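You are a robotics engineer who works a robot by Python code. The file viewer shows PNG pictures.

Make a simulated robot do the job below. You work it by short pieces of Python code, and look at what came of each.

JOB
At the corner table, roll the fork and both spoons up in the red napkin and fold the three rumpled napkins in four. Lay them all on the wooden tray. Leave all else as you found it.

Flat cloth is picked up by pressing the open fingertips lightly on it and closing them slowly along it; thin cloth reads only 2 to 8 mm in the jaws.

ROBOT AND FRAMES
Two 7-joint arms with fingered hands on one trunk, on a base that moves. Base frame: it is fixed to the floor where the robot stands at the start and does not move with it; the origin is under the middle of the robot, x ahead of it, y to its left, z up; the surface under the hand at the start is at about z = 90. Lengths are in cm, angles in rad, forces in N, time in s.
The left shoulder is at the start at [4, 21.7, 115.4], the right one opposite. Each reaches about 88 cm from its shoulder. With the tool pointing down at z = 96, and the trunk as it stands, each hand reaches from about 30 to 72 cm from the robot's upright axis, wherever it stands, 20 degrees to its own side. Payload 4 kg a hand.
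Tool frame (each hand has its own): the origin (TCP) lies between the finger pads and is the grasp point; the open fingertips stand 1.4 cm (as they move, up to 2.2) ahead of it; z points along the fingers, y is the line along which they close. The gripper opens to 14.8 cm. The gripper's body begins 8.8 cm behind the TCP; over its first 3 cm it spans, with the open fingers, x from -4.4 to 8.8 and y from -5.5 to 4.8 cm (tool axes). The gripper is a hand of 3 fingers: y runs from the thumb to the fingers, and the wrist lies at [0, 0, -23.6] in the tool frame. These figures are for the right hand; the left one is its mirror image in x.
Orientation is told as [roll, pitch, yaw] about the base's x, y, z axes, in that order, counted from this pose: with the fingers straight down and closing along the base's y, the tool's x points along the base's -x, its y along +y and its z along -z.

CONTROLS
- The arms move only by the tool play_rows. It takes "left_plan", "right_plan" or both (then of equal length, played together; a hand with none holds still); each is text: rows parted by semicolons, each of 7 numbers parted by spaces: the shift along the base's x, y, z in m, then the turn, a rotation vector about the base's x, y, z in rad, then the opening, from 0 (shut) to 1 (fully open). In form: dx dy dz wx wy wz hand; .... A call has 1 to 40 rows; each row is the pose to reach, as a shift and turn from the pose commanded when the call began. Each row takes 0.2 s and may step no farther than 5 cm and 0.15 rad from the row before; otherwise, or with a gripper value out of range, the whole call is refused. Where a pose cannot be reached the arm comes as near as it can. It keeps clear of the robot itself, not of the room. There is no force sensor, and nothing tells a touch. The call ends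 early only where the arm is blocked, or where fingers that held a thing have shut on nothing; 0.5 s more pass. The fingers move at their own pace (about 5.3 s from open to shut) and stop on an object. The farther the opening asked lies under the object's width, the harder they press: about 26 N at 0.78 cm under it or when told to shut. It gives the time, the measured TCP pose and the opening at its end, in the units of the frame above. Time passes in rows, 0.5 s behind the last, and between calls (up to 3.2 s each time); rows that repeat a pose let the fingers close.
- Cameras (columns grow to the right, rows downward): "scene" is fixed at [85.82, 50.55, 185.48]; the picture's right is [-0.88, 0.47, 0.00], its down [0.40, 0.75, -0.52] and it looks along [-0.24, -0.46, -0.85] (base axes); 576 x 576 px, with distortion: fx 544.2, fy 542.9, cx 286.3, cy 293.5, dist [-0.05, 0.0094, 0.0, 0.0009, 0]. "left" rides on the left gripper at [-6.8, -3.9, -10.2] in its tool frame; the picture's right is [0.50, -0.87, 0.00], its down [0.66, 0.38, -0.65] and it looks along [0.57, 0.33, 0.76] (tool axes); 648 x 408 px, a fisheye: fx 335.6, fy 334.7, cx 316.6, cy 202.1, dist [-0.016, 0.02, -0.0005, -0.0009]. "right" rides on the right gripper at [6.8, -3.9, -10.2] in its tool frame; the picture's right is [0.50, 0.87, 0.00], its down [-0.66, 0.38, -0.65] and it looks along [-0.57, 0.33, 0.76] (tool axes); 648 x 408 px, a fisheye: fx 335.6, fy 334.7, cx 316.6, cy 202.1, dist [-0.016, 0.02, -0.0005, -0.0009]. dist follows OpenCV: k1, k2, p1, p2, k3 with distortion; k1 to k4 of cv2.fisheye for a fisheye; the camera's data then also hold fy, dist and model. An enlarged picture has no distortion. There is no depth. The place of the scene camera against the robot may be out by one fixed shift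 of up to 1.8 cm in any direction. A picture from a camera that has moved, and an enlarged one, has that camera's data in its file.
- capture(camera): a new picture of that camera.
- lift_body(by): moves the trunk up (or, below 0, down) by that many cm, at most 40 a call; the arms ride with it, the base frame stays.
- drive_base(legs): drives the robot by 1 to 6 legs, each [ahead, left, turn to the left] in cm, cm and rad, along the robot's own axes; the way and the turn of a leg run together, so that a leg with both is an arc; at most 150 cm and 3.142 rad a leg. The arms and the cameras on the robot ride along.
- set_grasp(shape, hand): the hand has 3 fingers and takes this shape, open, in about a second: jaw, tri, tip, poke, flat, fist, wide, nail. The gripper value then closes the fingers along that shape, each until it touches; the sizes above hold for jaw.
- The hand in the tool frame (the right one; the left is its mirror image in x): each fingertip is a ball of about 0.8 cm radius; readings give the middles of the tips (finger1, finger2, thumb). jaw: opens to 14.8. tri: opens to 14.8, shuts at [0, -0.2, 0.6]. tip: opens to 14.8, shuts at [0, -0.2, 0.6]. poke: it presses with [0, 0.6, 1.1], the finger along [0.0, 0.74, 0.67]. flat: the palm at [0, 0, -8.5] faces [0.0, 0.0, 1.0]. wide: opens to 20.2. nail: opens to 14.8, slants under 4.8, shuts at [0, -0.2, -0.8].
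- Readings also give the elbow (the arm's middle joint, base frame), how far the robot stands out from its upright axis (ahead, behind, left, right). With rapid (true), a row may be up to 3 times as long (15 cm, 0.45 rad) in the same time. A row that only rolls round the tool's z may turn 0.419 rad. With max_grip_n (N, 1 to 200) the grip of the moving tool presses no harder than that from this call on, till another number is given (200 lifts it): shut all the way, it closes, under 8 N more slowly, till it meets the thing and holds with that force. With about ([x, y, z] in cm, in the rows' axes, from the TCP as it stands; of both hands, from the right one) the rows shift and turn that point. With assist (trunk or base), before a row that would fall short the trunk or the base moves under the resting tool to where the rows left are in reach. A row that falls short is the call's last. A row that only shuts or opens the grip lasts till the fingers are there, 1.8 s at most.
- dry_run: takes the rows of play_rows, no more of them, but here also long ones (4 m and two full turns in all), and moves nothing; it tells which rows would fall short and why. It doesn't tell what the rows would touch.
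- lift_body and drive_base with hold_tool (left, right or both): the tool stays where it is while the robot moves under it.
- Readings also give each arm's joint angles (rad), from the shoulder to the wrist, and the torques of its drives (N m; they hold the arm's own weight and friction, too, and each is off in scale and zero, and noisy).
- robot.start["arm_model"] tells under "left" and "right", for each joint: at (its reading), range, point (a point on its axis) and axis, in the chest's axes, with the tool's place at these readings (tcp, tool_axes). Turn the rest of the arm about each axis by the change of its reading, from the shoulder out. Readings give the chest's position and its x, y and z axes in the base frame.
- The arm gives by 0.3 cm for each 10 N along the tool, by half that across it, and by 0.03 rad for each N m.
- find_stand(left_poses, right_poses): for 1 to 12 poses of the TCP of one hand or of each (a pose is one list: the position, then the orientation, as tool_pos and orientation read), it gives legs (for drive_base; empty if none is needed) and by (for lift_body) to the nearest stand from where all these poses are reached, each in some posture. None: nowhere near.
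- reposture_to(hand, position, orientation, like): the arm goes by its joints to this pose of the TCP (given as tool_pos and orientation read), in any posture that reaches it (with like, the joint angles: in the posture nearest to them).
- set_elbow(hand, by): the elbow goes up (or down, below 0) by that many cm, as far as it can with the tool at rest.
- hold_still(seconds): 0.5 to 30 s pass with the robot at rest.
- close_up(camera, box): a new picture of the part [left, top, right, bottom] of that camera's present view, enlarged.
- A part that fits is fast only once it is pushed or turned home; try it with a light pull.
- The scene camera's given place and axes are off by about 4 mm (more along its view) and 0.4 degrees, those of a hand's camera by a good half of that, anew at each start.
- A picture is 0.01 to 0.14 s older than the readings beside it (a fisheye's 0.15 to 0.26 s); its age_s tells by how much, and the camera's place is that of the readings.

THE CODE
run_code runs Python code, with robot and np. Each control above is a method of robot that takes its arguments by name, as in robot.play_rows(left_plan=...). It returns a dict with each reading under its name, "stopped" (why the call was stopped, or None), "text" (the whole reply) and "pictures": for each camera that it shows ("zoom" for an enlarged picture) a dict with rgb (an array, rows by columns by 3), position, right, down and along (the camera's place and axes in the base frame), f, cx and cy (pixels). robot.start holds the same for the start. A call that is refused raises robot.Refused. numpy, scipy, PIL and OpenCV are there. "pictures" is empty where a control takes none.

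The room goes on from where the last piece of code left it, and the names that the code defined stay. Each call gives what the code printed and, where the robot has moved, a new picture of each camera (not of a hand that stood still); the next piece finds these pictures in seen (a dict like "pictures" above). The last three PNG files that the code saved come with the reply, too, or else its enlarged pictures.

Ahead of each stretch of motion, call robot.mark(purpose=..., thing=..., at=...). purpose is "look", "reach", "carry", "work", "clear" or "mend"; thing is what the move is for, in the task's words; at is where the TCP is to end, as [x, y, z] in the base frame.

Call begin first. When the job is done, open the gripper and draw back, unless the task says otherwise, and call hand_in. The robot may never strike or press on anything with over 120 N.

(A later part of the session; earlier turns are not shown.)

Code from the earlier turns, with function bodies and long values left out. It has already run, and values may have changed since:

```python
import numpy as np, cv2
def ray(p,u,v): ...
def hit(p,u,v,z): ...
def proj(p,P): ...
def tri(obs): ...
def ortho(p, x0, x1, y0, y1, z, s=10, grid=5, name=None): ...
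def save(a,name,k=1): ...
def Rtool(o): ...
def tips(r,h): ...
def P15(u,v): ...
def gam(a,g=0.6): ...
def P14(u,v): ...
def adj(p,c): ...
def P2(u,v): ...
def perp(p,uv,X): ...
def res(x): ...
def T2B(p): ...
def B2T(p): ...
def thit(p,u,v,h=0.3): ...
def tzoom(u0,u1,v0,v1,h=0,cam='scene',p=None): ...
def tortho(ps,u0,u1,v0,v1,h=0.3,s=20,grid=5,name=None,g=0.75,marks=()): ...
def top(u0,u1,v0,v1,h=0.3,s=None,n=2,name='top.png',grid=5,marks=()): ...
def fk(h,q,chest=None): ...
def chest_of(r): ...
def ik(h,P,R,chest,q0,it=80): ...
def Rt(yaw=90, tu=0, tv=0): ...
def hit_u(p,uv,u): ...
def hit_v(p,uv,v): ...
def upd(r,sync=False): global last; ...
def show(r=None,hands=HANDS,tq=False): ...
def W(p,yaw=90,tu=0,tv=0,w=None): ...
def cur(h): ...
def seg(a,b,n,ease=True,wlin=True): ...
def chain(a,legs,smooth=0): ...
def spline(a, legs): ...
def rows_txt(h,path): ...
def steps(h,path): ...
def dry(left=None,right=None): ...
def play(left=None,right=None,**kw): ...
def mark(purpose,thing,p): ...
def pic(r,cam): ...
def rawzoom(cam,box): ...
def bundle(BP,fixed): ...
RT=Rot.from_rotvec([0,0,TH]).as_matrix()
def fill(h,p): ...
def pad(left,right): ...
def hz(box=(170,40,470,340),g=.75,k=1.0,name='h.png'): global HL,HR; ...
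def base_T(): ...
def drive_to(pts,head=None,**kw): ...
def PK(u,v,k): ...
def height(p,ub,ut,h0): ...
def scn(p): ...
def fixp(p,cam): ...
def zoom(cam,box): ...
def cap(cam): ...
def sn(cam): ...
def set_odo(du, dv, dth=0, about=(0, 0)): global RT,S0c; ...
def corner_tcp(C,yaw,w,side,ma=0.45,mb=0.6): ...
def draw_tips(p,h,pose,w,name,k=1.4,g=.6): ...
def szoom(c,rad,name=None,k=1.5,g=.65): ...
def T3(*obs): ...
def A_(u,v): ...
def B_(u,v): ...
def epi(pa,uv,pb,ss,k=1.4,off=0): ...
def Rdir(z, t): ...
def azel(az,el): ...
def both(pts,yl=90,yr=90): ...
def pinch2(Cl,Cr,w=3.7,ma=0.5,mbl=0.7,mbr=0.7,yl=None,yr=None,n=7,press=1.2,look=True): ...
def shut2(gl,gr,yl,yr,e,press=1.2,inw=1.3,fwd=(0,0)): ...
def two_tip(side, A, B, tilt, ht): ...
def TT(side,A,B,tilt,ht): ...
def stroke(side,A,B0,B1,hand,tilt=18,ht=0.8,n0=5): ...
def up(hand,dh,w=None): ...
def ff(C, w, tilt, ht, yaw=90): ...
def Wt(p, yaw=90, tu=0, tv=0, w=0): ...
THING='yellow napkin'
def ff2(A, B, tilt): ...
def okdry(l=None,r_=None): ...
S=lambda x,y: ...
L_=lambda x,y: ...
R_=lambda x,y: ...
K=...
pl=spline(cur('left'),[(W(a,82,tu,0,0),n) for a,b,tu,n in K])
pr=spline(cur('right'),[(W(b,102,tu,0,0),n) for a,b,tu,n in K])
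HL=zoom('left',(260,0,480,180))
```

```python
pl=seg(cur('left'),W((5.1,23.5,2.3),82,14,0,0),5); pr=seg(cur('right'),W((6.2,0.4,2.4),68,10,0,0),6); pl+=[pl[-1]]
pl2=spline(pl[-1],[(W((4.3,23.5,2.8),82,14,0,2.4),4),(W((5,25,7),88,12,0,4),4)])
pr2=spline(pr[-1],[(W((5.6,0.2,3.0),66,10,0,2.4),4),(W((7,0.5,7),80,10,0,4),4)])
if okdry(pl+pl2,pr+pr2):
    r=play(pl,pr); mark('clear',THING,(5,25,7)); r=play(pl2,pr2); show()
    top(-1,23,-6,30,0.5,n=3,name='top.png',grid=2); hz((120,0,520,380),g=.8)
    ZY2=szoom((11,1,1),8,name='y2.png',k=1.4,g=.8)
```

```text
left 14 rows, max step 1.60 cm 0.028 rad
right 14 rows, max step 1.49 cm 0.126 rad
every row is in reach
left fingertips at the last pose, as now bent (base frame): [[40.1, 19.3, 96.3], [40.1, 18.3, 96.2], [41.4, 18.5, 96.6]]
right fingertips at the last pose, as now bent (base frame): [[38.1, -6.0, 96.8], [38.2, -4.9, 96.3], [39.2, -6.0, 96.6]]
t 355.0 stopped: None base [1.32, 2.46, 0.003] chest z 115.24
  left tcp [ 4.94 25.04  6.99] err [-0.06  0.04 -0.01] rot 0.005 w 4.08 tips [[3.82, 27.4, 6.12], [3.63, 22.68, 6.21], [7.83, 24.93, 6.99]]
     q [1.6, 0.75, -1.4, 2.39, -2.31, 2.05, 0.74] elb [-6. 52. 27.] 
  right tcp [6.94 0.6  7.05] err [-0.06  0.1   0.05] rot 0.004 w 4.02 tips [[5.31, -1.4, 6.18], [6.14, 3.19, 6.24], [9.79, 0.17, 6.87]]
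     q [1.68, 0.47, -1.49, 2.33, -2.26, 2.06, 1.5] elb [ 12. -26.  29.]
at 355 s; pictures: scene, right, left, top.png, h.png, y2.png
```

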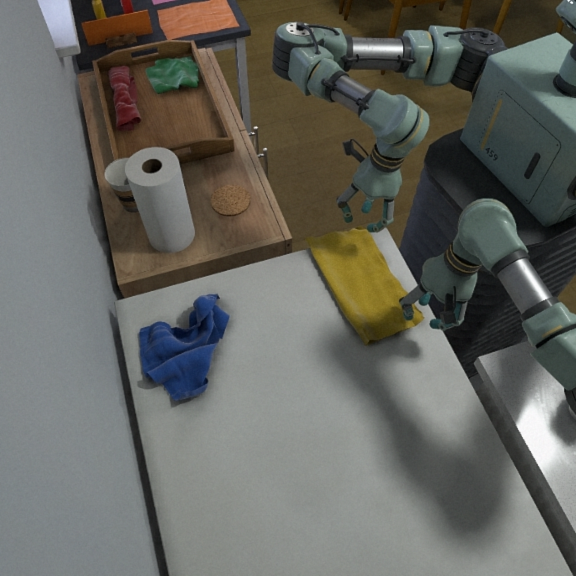

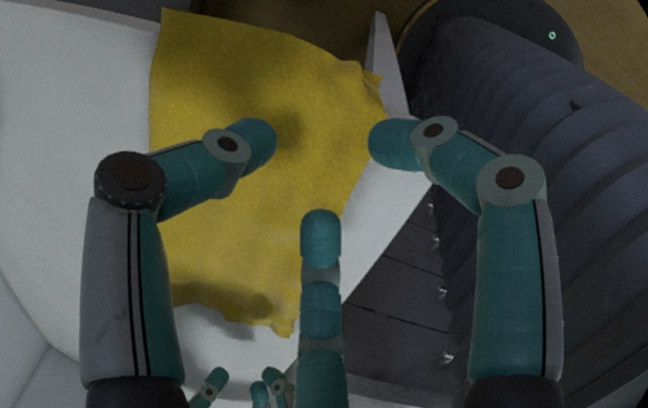

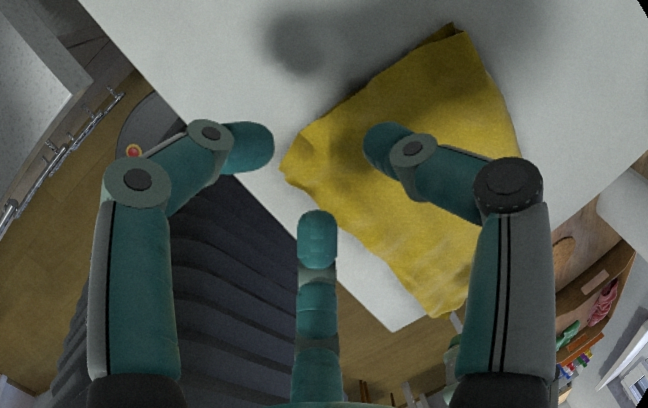

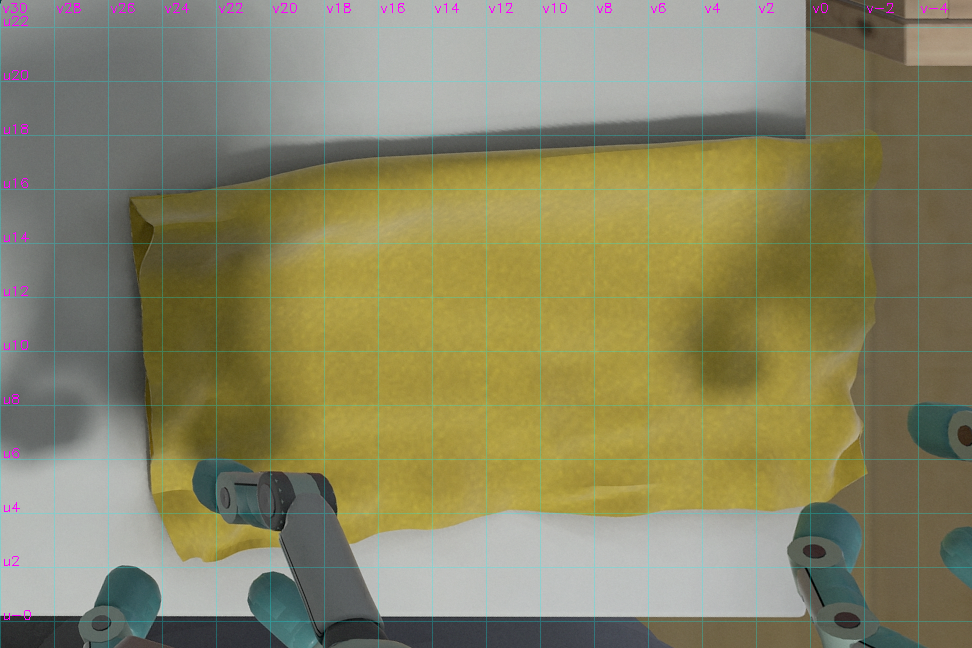

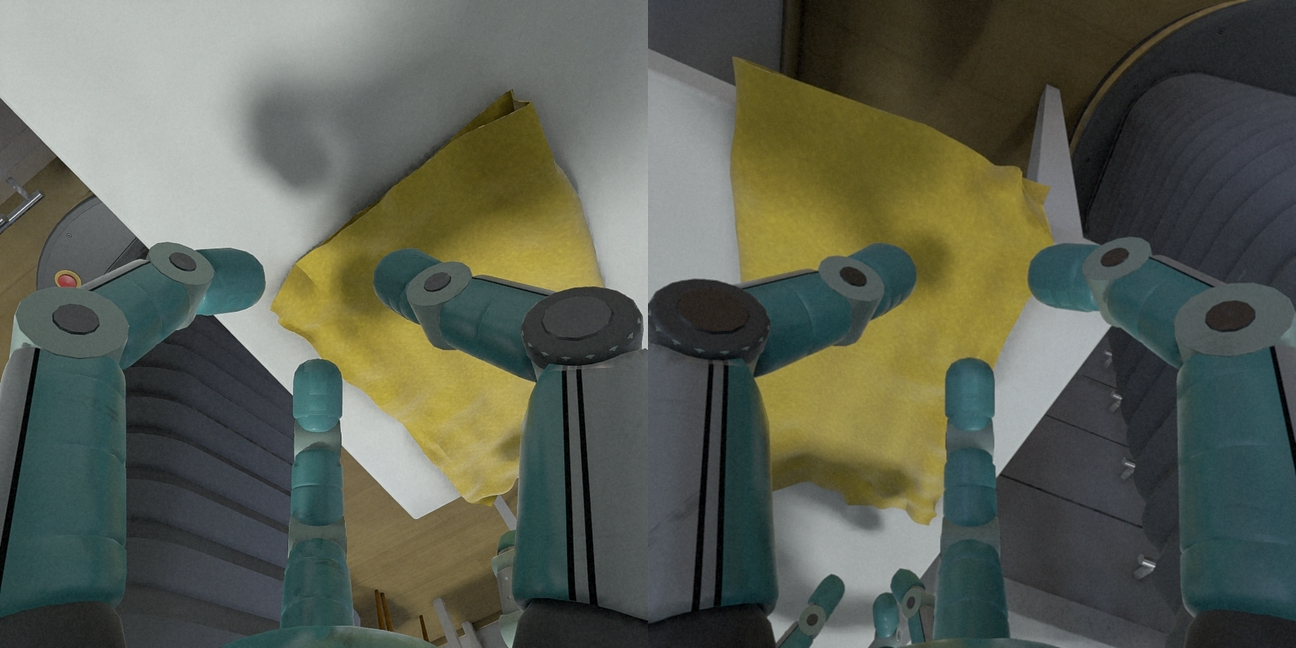

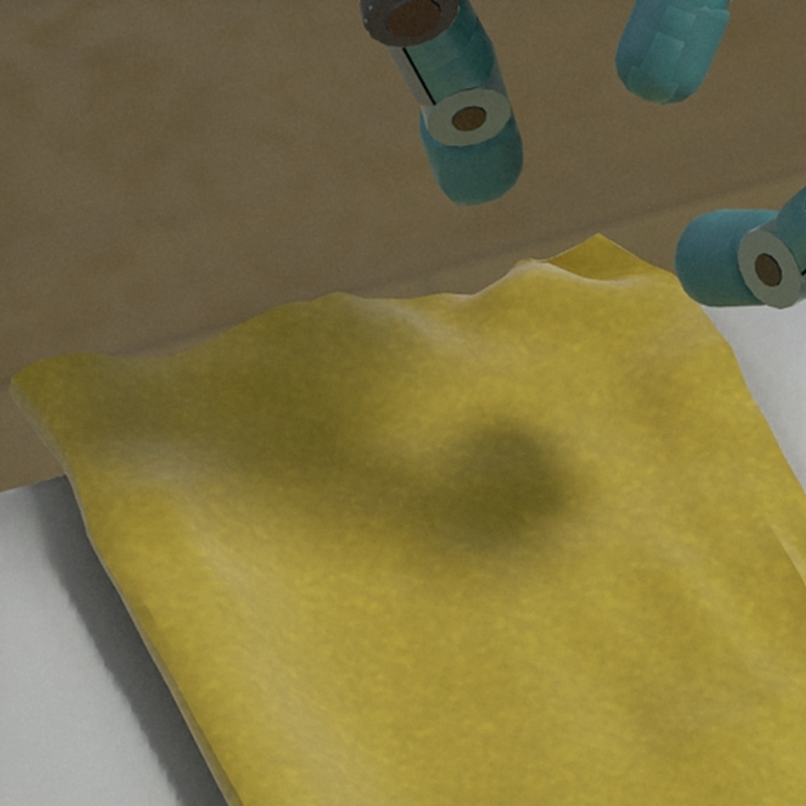

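```python
x=Wt((10.9,-0.6,0.75),124,0,50,4); print(RT.T@x[1])
pr=spline(cur('right'),[(Wt((10,-4.5,5),108,3,30,4.2),6),(Wt((10.7,-3.6,1.3),124,0,50,4.2),5)])
pl=spline(cur('left'),[(W((8,34,20),90,0,0,4),11)])
mark('reach',THING,(10.9,-1.1,1.1))
if okdry(pl+[pl[-1]]*3,pr+seg(pr[-1],x,3)):
    r=play(pl,pr); show()
    HR=zoom('right',(160,30,480,350)); save(gam(HR['rgb'],.7),'hr.png',1.4)
    top(-1,23,-8,28,0.5,n=3,name='top.png',grid=2)
```

```text
[[ 0.5591929  -0.82903757  0.        ]
 [-0.53289508 -0.35944227  0.76604444]
 [-0.63507963 -0.42836662 -0.64278761]]
left 14 rows, max step 1.46 cm 0.019 rad
right 14 rows, max step 1.55 cm 0.115 rad
every row is in reach
left fingertips at the last pose, as now bent (base frame): [[43.7, 29.7, 109.5], [42.9, 25.0, 109.6], [47.4, 26.7, 109.5]]
right fingertips at the last pose, as now bent (base frame): [[41.9, -9.2, 88.7], [39.7, -6.3, 91.8], [44.5, -6.8, 92.1]]
t 358.5 stopped: None base [1.32, 2.46, 0.003] chest z 115.24
  left tcp [ 7.96 33.93 20.  ] err [-0.04 -0.07  0.  ] rot 0.005 w 4.08 tips [[6.6, 36.25, 19.38], [6.6, 31.52, 19.5], [10.78, 33.93, 19.41]]
     q [1.96, 0.84, -1.5, 1.9, -2.04, 2.3, 0.11] elb [-10.  54.  36.] 
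  right tcp [10.68 -3.96  1.69] err [-0.02  0.1   0.  ] rot 0.002 w 4.11 tips [[10.8, -5.24, -0.72], [8.21, -2.67, 2.2], [13.08, -2.47, 2.56]]
     q [1.04, 1.14, -1.21, 2.22, -1.66, 0.93, 0.18] elb [ -3. -47.  17.]
at 359 s; pictures: scene, right, left, hr.png, top.png
```

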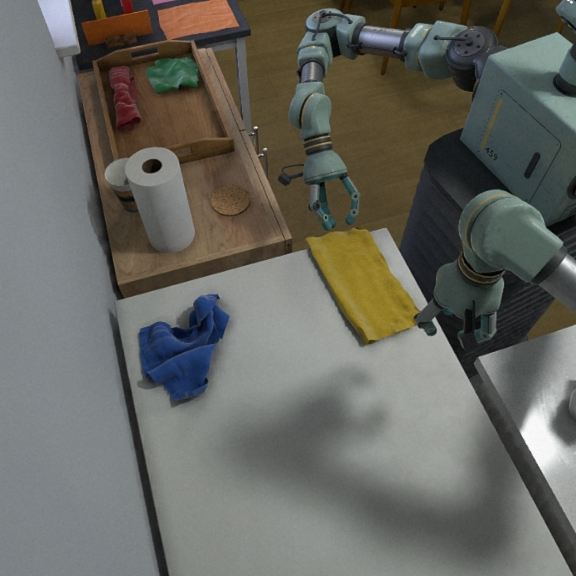

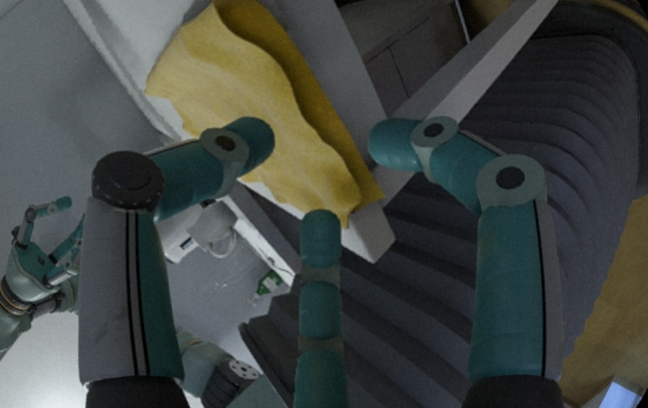

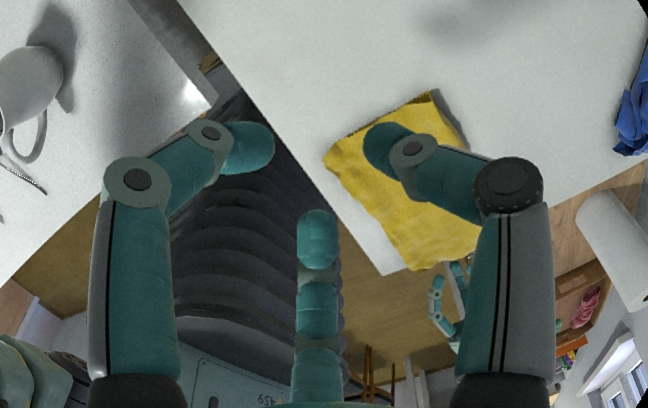

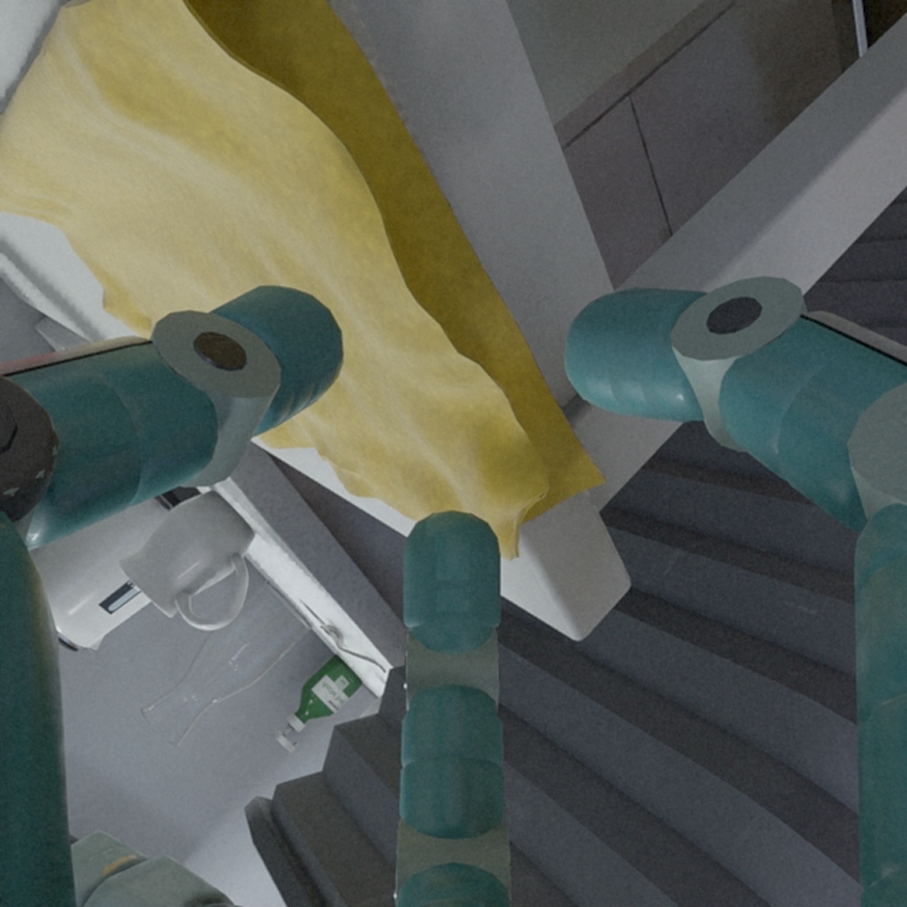

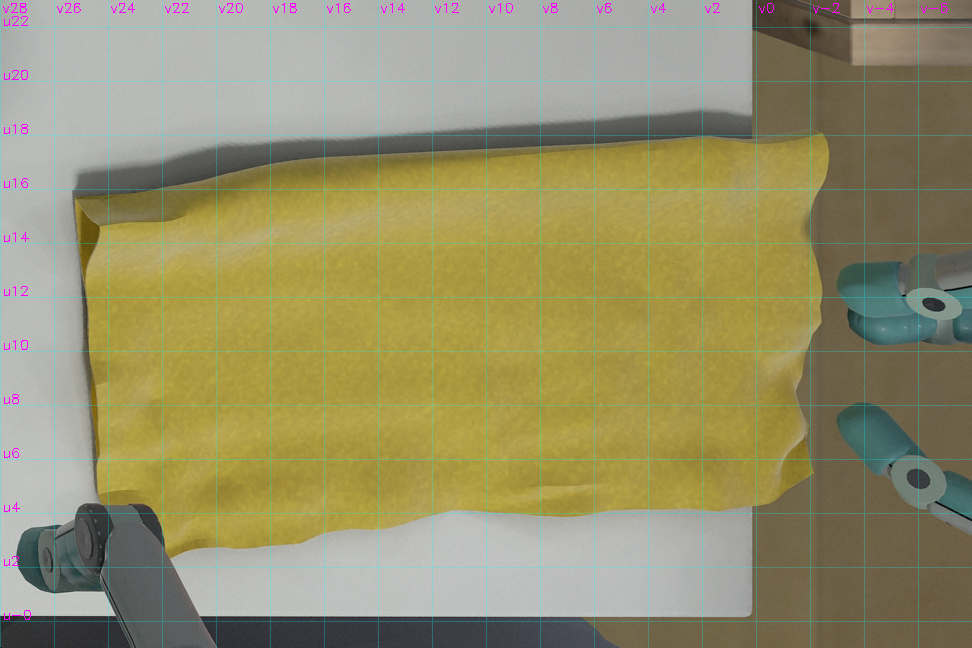

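```python
ZY2=szoom((10,-1,0),8)
def sp(u,v,h): return (ZY2,*proj(ZY2,T2B((u,v,h)))[0])
print('bottom corner',T3(sp(5.5,-2.08,0.5),(HR,*PK(605,483,1.4))))
print('top hem at bump',T3(sp(11.1,-2.4,0.5),(HR,*PK(385,235,1.4))),T3(sp(11.1,-2.4,0.5),(HR,*PK(410,300,1.4))),T3(sp(11.1,-2.4,0.5),(HR,*PK(350,150,1.4))))
for px in [(400,115),(440,195),(480,270),(530,375)]:
    print(px,[np.round(hit_v(HR,PK(*px,1.4),vv),1) for vv in (-1.5,-2.2,-2.8)])
print('table edge',np.round(hit_v(HR,PK(505,562,1.4),0),2),np.round(thit(HR,*PK(578,640,1.4),0),2), B2T(HR['position']))
```

```text
bottom corner (array([ 5.45, -2.73, -1.17]), array([0.67, 0.67]))
top hem at bump (array([12.21, -2.01,  0.39]), array([1.1, 1.1])) (array([11.63, -2.16,  0.45]), array([0.53, 0.53])) (array([12.95, -1.93,  0.4 ]), array([1.78, 1.78]))
(400, 115) [array([14.5, -1.5, -1.5]), array([14.7, -2.2, -1.1]), array([14.8, -2.8, -0.8])]
(440, 195) [array([13. , -1.5, -1.6]), array([13.2, -2.2, -1.1]), array([13.5, -2.8, -0.8])]
(480, 270) [array([11.4, -1.5, -1.6]), array([11.7, -2.2, -1.2]), array([12. , -2.8, -0.9])]
(530, 375) [array([ 8.8, -1.5, -1.6]), array([ 9.3, -2.2, -1.2]), array([ 9.7, -2.8, -0.8])]
table edge [4.05 0.   0.49] [ 0.24 -0.35  0.  ] [ 17.57522913 -13.73795222   5.72696861]
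at 359 s; pictures: 605_zoom.png
```

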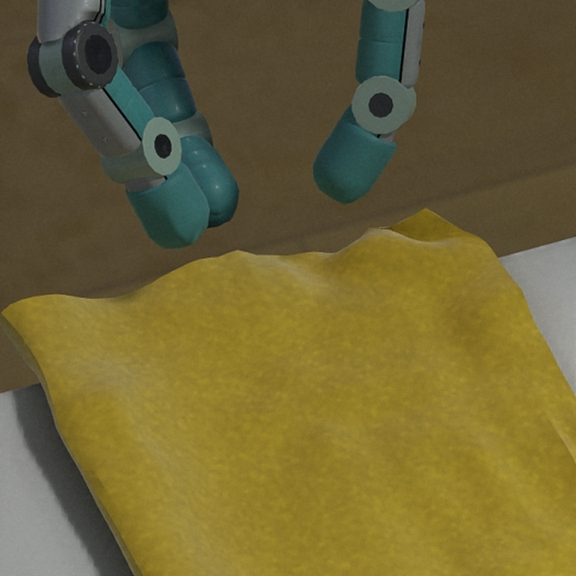

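```python
pr=spline(cur('right'),[(Wt((10.9,-3.0,0.55),124,0,60,5.2),3),(Wt((11.0,-0.25,0.55),124,0,60,5.2),4)])
if okdry(None,pr):
    r=play(right=pr); show(hands=('right',))
    HR=zoom('right',(160,30,480,350)); save(gam(HR['rgb'],.7),'hr.png',1.4)
```

```text
right 7 rows, max step 0.93 cm 0.058 rad
every row is in reach
right fingertips at the last pose, as now bent (base frame): [[42.2, -8.5, 88.3], [39.8, -6.1, 91.7], [44.7, -6.7, 92.1]]
t 360.4 stopped: None base [1.32, 2.46, 0.003] chest z 115.24
  right tcp [10.93 -0.63  0.89] err [-0.07  0.14  0.04] rot 0.004 w 5.19 tips [[11.17, -1.74, -2.28], [7.88, 0.63, 1.9], [13.75, 0.87, 2.21]]
     q [0.9, 1.09, -1.18, 2.16, -1.52, 0.74, 0.08] elb [ -3. -46.  14.]
at 360 s; pictures: scene, right, hr.png
```

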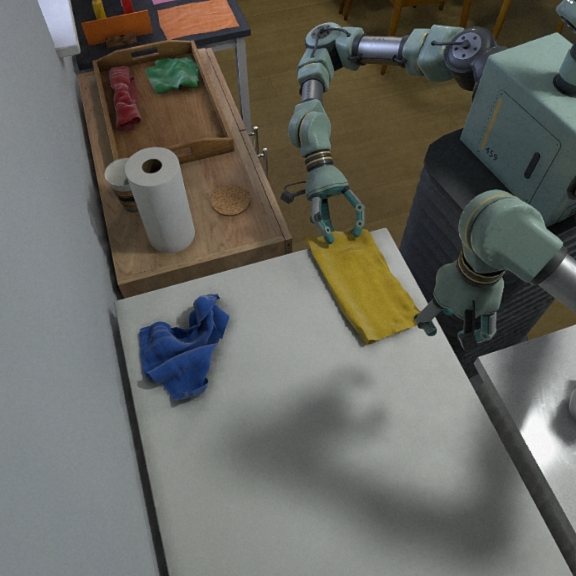

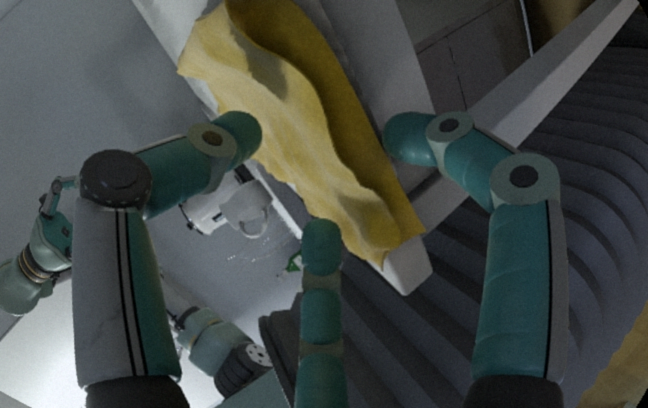

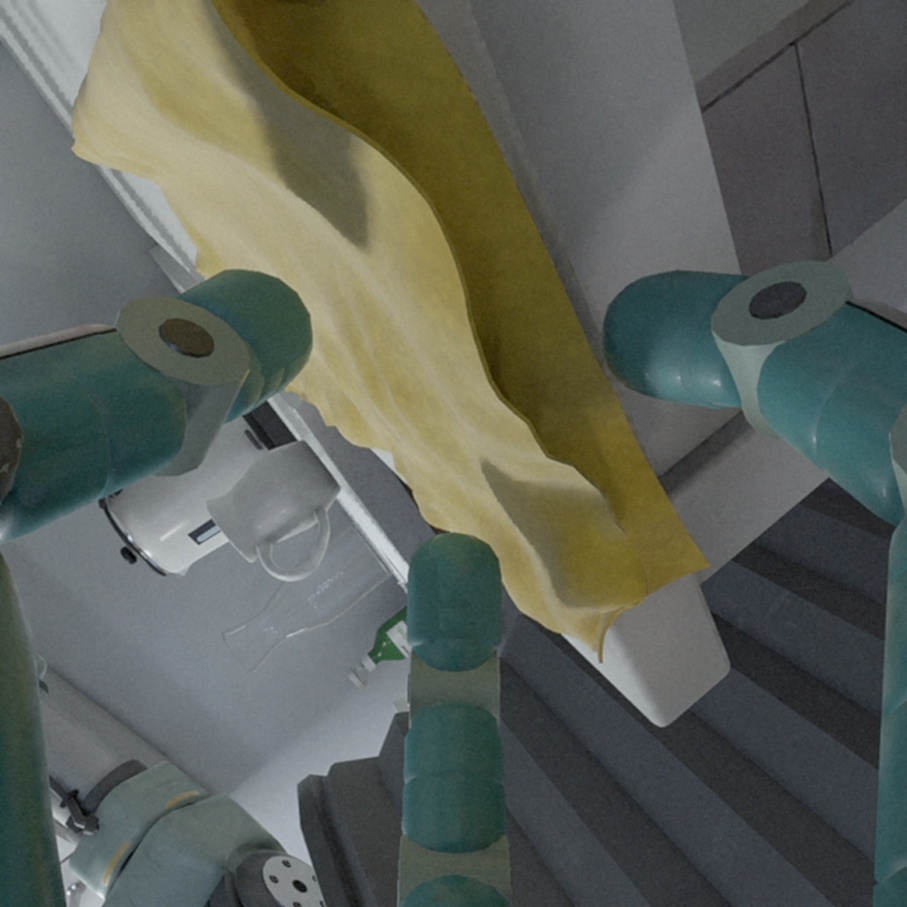

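```python
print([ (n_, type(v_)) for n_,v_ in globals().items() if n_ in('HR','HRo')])
# first view's ray data, from the prints above
o1=np.array([17.575,-13.738,5.727])
pts1={'a':np.array([14.7,-2.2,-1.1]),'b':np.array([13.2,-2.2,-1.15]),'c':np.array([11.7,-2.2,-1.2]),'d':np.array([9.3,-2.2,-1.2])}
hem2=np.array([[443,0],[475,95],[535,225],[600,365],[655,475],[708,567]],float)
for k_,X in pts1.items():
    for vv in (-0.8,-1.2,-1.6,-2.0,-2.4,-2.8):
        Y=o1+(X-o1)*(vv-o1[1])/(X[1]-o1[1]); q=(proj(HR,T2B(Y))[0]+.5)*1.4
        print(k_,Y.round(2),q.round(),'dx',round(q[0]-np.interp(q[1],hem2[:,1],hem2[:,0])))
```

```text
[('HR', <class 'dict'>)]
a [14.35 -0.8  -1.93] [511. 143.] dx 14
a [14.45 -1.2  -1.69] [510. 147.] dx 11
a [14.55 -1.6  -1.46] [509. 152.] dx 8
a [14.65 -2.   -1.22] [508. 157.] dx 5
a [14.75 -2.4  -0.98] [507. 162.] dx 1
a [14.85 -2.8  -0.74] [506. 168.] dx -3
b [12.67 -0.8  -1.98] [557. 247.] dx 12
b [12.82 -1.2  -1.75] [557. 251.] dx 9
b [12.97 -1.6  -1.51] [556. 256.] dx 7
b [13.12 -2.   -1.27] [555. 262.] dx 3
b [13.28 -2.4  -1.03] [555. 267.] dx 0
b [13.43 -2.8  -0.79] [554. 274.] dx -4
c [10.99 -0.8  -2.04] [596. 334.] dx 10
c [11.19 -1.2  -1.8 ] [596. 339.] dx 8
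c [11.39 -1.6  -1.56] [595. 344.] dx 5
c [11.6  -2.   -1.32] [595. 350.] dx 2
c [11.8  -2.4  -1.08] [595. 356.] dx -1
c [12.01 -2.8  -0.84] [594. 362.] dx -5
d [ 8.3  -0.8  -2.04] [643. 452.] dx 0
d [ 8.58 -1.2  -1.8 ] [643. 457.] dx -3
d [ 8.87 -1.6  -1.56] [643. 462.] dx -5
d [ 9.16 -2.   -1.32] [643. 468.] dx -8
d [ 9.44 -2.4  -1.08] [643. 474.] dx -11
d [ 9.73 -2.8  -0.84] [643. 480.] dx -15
at 360 s; pictures: none, as the robot has not moved
```

```python
a=cur('right'); b=Wt((11.0,-0.8,0.8),124,0,60,0)
pr=[(a[0]+(b[0]-a[0])*min(1,s),b[1],0) for s in np.arange(1,11)/7]
r=play(right=pr,max_grip_n=7); show(hands=('right',),tq=True)
HR=zoom('right',(200,40,440,280)); save(gam(HR['rgb'],.7),'hr.png',1.4)
```

```text
t 365.0 stopped: None base [1.32, 2.46, 0.003] chest z 115.24
  right tcp [10.95 -1.19  1.12] err [-0.05  0.13  0.02] rot 0.002 w 0.0 tips [[10.99, -1.07, -0.41], [10.27, -0.3, 0.8], [11.18, -0.31, 0.84]]
     q [0.9, 1.1, -1.17, 2.16, -1.51, 0.74, 0.06] elb [ -3. -46.  14.] ('tq', [7.88, 6.28, 7.79, 3.82, 0.31, -0.77, -0.08])
at 365 s; pictures: scene, right, hr.png
```

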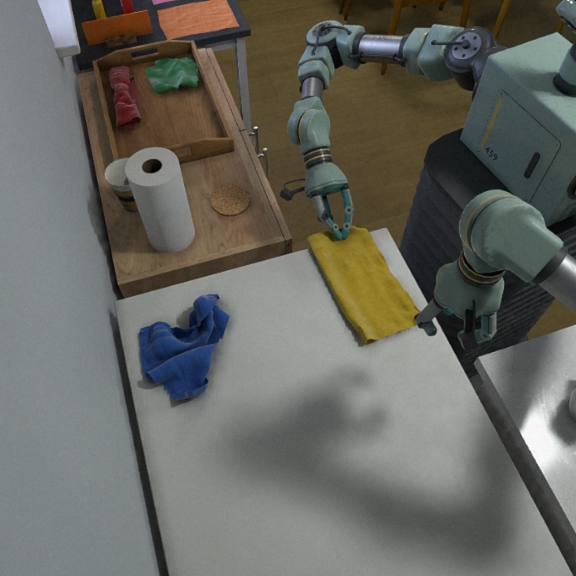

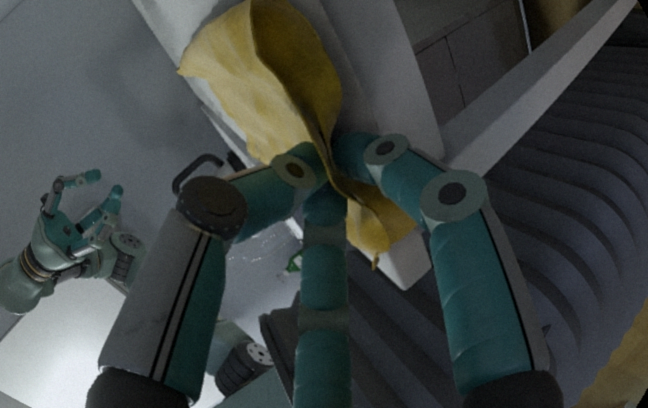

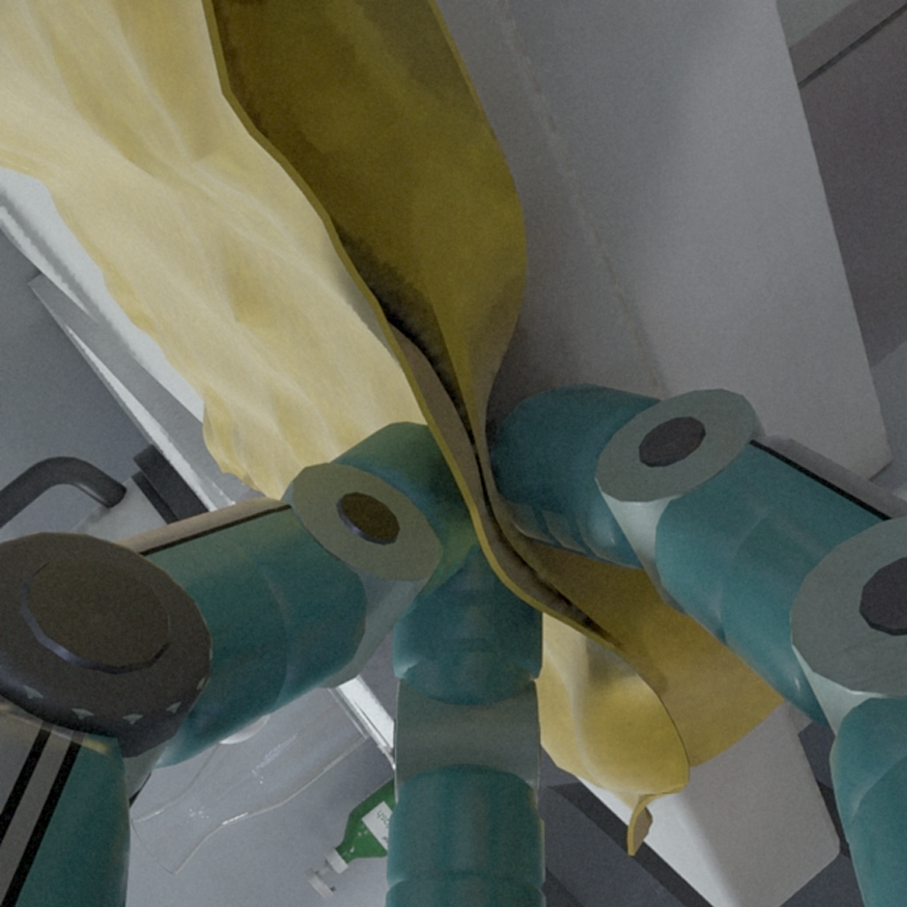

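```python
mark('carry',THING,(39.5,-52.3,-6.5))
pr=spline(cur('right'),[(Wt((10.9,0.8,6),124,0,48,0),4),(Wt((10.8,7,16),120,3,25,0),5),(Wt((11,11,25),108,6,6,0),5),(Wt((12,10,31),90,10,0,0),4)])
if okdry(None,pr):
    r=play(right=pr); show(hands=('right',))
    ZY=szoom((12,10,18),18,name='y.png',k=1.6,g=.75); hz((100,0,540,408),g=.75)
```

```text
right 18 rows, max step 2.63 cm 0.082 rad
every row is in reach
right fingertips at the last pose, as now bent (base frame): [[44.0, 1.9, 120.7], [44.5, 3.4, 120.7], [45.2, 2.8, 121.0]]
t 369.9 stopped: None base [1.32, 2.46, 0.003] chest z 115.24
  right tcp [11.86 10.06 31.6 ] err [-0.04  0.06  0.01] rot 0.003 w 0.0 tips [[11.35, 8.99, 30.63], [11.56, 10.58, 30.6], [12.53, 10.09, 30.91]]
     q [2.26, 0.2, -1.54, 1.53, -1.83, 2.16, 0.78] elb [  5. -17.  48.]
at 371 s; pictures: scene, right, y.png, h.png
```

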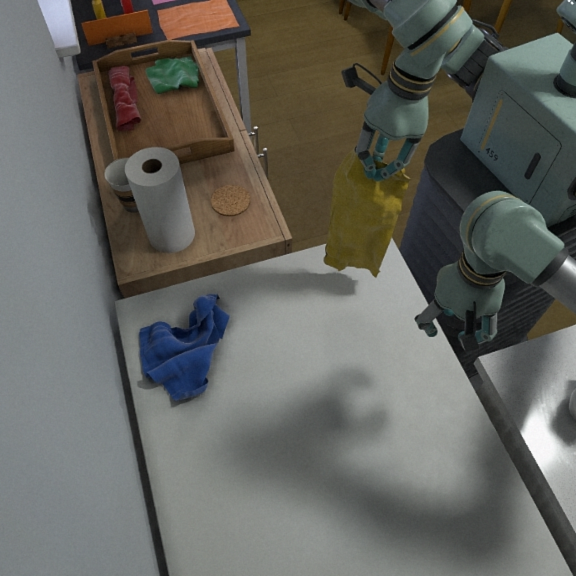

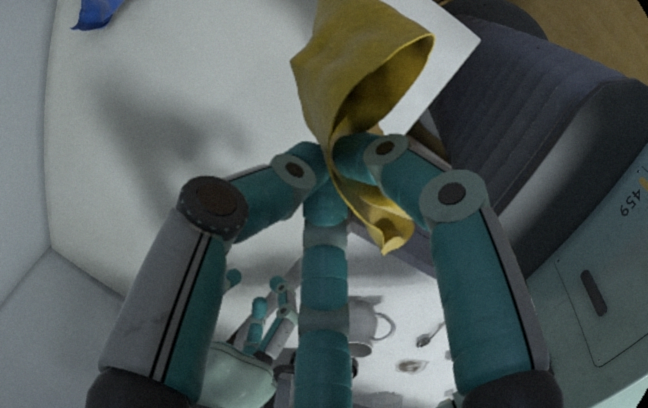

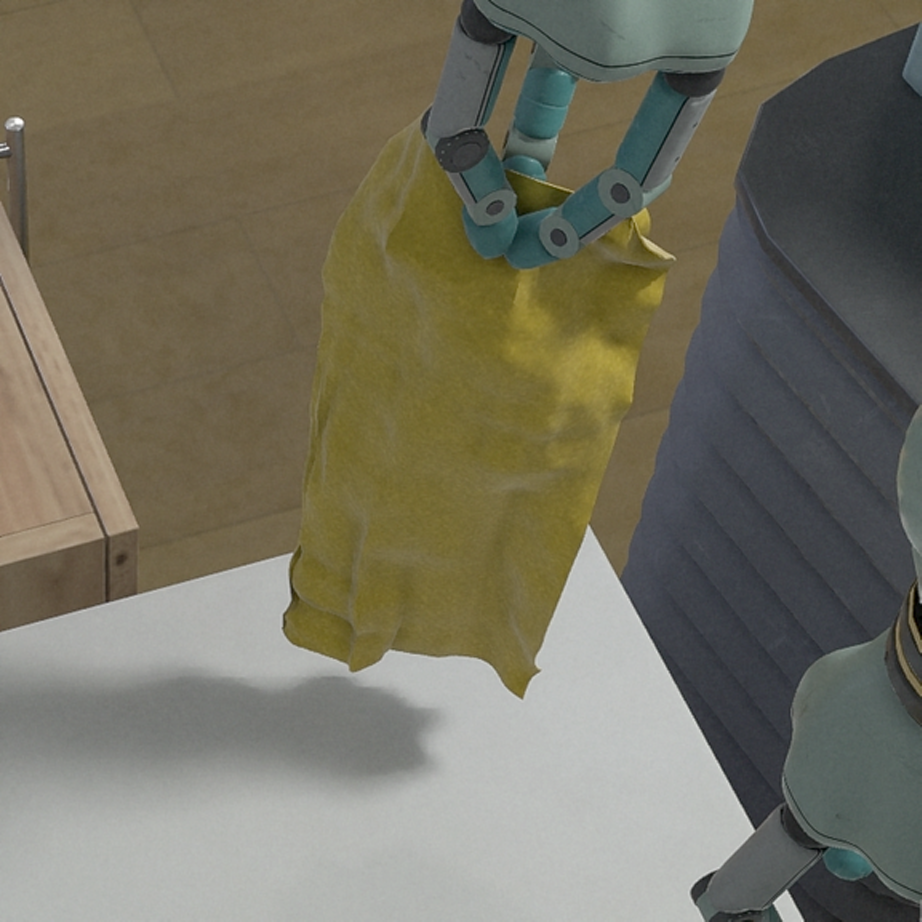

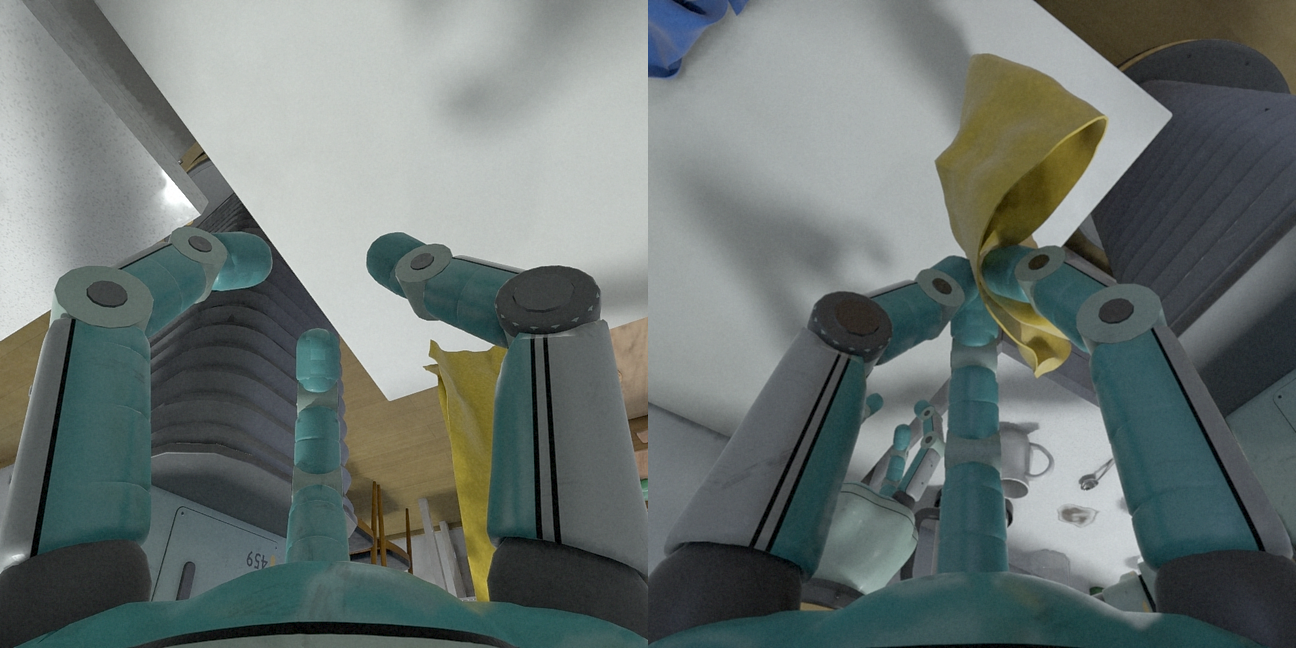

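```python
for hh in (4,5,6): print(hh,np.round(thit(ZY,*PK(285,635,1.6),hh),1),np.round(thit(ZY,*PK(525,695,1.6),hh),1),np.round(thit(ZY,*PK(440,657,1.6),hh),1))
print(T3((ZY,*PK(525,695,1.6)),(HL,431,340)))
r=drive_to([(-30,-19),(-17.5,-41)]); show()
top(20,58,-76,-40,-8.9,n=3,name='top.png',grid=2)
```

```text
4 [17.2  6.7  4. ] [ 8.3 13.   4. ] [11.1 10.   4. ]
5 [17.5  7.3  5. ] [ 8.7 13.6  5. ] [11.5 10.6  5. ]
6 [17.8  8.   6. ] [ 9.1 14.2  6. ] [11.8 11.2  6. ]
(array([ 9.21, 14.06,  5.35]), array([0.35, 0.35]))
[[-2.63, -21.63, 0.0], [8.76, -23.74, 0.0]] (array([-18.00437842, -40.70838191]), 0.001)
t 374.8 stopped: None base [7.14, -42.52, 0.001] chest z 115.24
  left tcp [20.79 -9.48 19.98] err [0. 0. 0.] rot 0.0 w 4.08 tips [[19.42, -7.17, 19.36], [19.43, -11.89, 19.48], [23.61, -9.47, 19.39]]
     q [1.97, 0.84, -1.5, 1.9, -2.04, 2.3, 0.11] elb [ 3. 10. 36.] 
  right tcp [ 24.82 -33.53  31.63] err [0. 0. 0.] rot 0.0 w 0.0 tips [[24.32, -34.61, 30.66], [24.51, -33.02, 30.63], [25.49, -33.5, 30.94]]
     q [2.26, 0.2, -1.54, 1.53, -1.83, 2.16, 0.78] elb [ 18. -61.  48.]
at 377 s; pictures: scene, right, left, top.png
```

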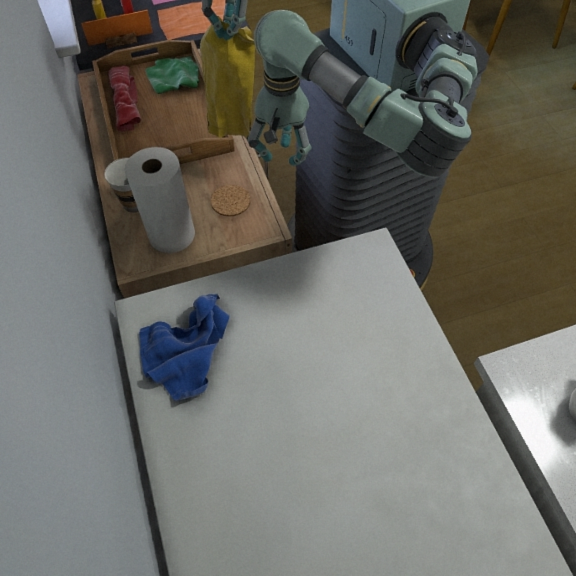

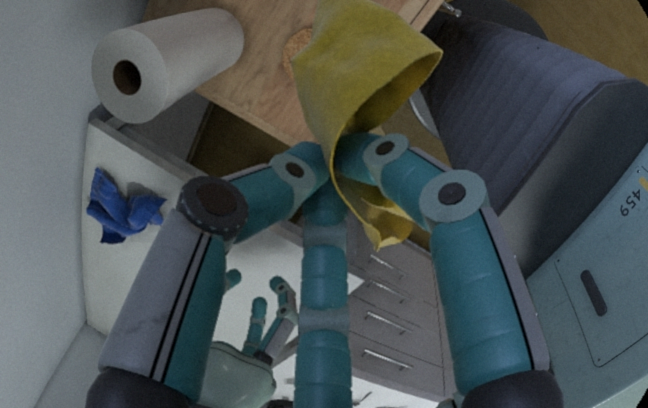

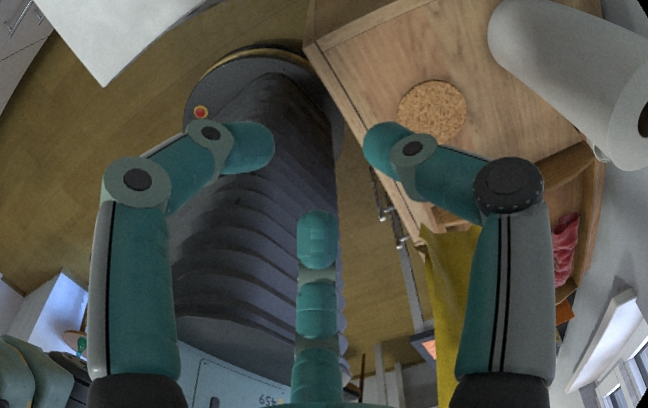

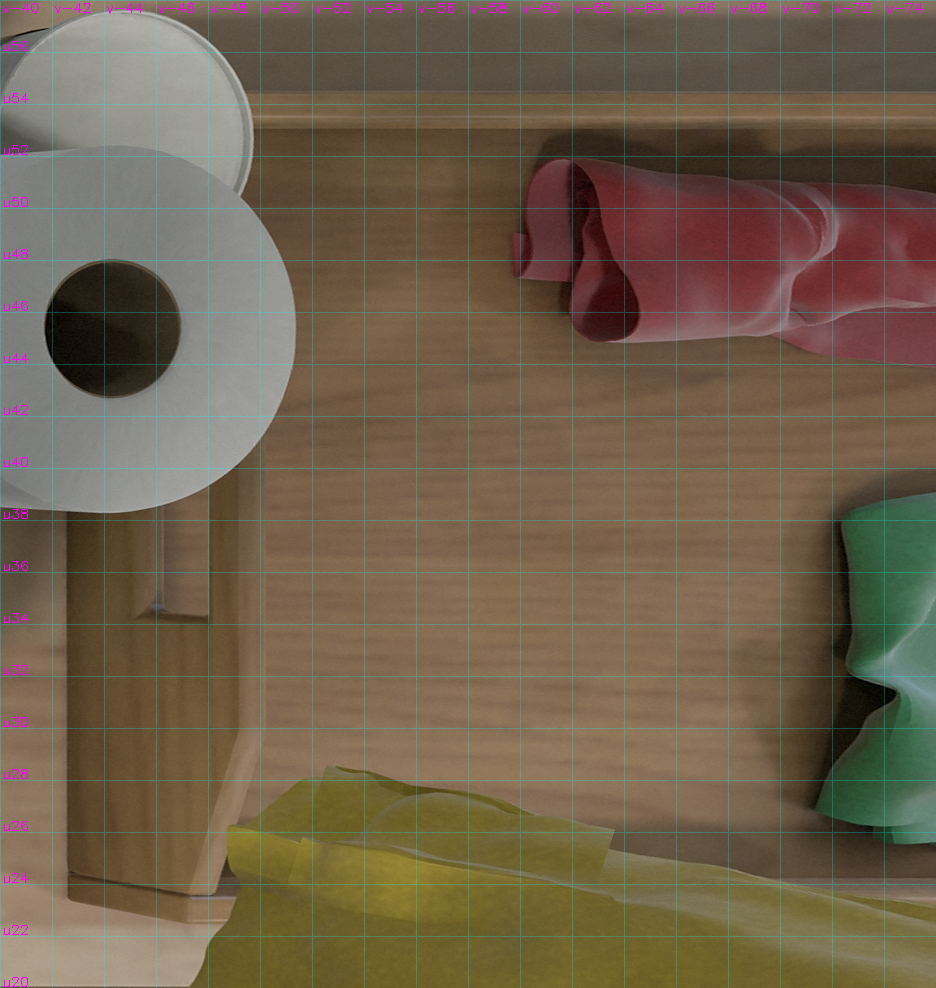

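```python
pr=spline(cur('right'),[(Wt((26,-47,26),62,8,0,0),6),(Wt((28.5,-52.7,20),38,8,0,0),5),(Wt((34,-52.7,15.3),38,10,0,0),4),(Wt((43,-52.7,13.3),38,16,0,0),6)])
pr2=spline(pr[-1],[(Wt((52.3,-52.7,4.2),38,24,0,0),7)])
pr3=spline(pr2[-1],[(Wt((48,-52.7,2.6),38,22,0,0),3),(Wt((44,-52.7,0.2),38,20,0,0),3),(Wt((41.3,-52.7,-3.5),38,20,0,0),3),(Wt((40.3,-52.7,-6.6),38,20,0,0),3)])
if okdry(None,pr+pr2+pr3):
    r=play(right=pr); show(hands=('right',))
    ZY=szoom((39,-54,-2),16,name='y.png',k=1.6,g=.75)
    HR=zoom('right',(100,0,540,408)); save(gam(HR['rgb'],.7),'hr.png',1.2)
```

```text
right 40 rows, max step 2.85 cm 0.084 rad
every row is in reach
right fingertips at the last pose, as now bent (base frame): [[61.7, -63.7, 82.8], [63.1, -63.1, 83.2], [63.1, -64.2, 83.4]]
t 382.4 stopped: None base [7.14, -42.52, 0.001] chest z 115.24
  right tcp [ 42.93 -52.79  13.87] err [ 0.09 -0.09 -0.01] rot 0.001 w 0.0 tips [[41.96, -52.93, 12.69], [43.3, -52.11, 13.01], [43.49, -53.2, 13.2]]
     q [1.86, 0.67, -1.65, 1.66, -2.19, 1.87, 1.45] elb [ 22. -77.  34.]
at 382 s; pictures: scene, right, y.png, hr.png
```

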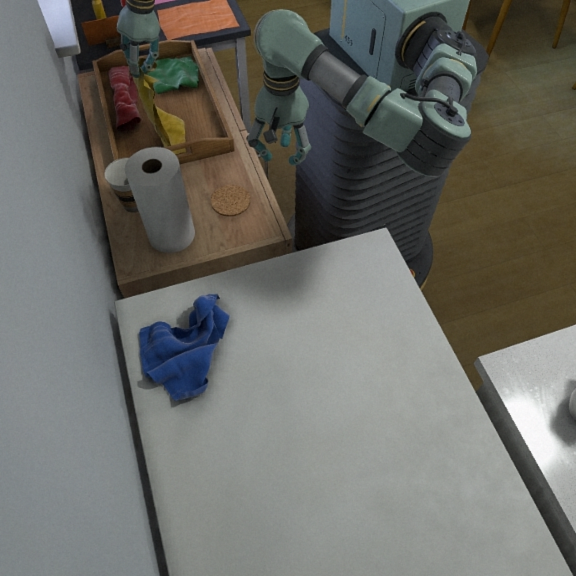

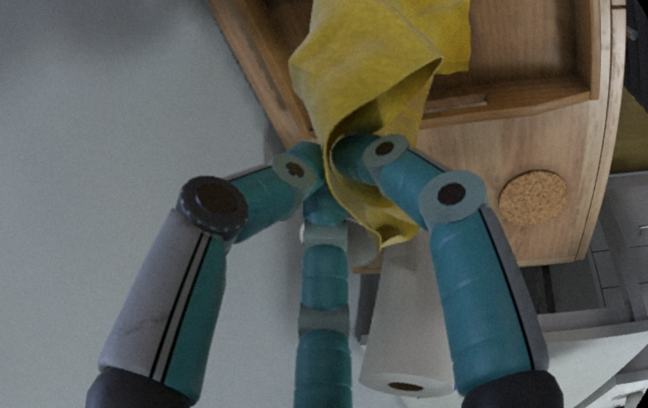

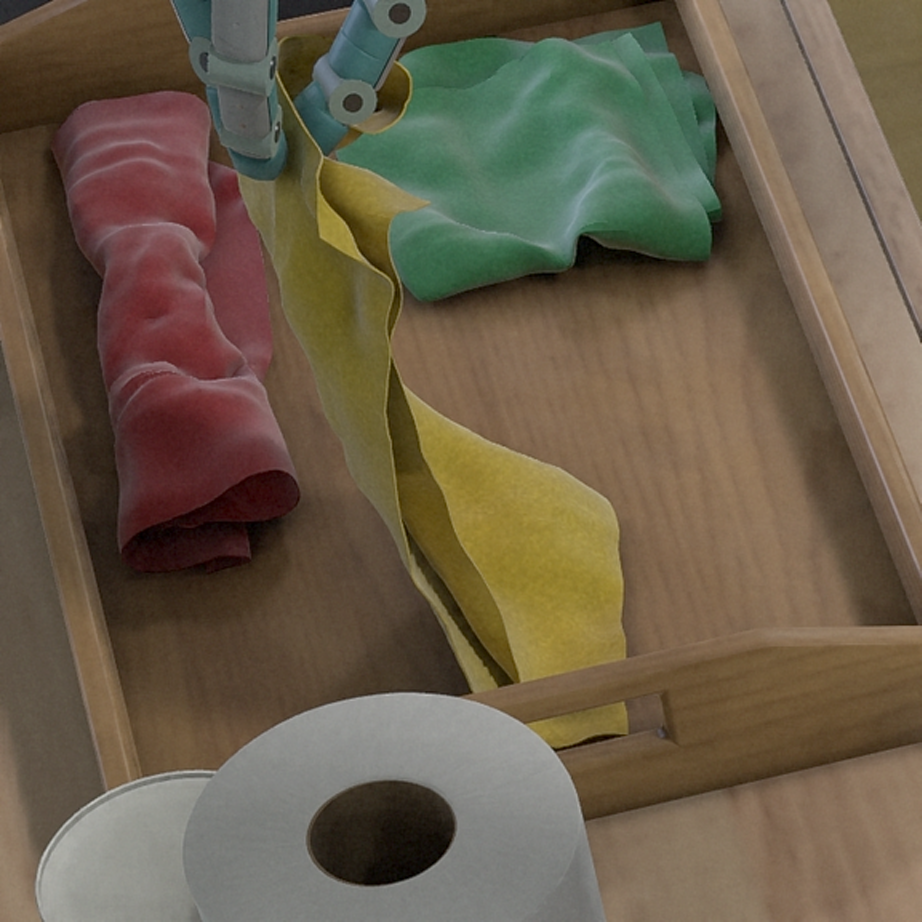

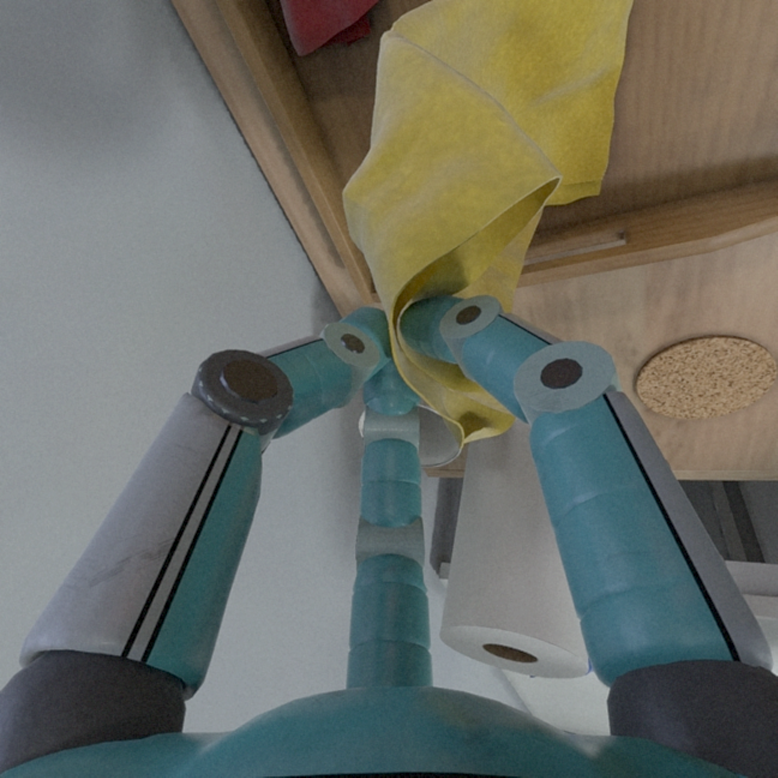

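```python
for px in [(612,500),(625,650),(627,733),(555,747),(480,440)]: print(px,np.round(thit(ZY,*PK(*px,1.6),-8.6),1))
print(np.round(thit(HR,*PK(600,195,1.2),-8.6),1),np.round(thit(HR,*PK(632,5,1.2),-8.6),1),np.round(thit(HR,*PK(550,205,1.2),-8.6),1))
print('wall foot',np.round(thit(HR,*PK(770,182,1.2),-8.95),1),np.round(thit(HR,*PK(560,230,1.2),-8.95),1))
```

```text
(612, 500) [ 33.6 -58.4  -8.6]
(625, 650) [ 35.  -50.3  -8.6]
(627, 733) [ 35.9 -46.1  -8.6]
(555, 747) [ 38.5 -46.2  -8.6]
(480, 440) [ 37.7 -63.4  -8.6]
[ 35.7 -46.3  -8.6] [ 33.8 -55.7  -8.6] [ 38.8 -46.5  -8.6]
wall foot [ 26.6 -44.2  -9. ] [ 38.4 -44.3  -9. ]
at 382 s; pictures: none, as the robot has not moved
```

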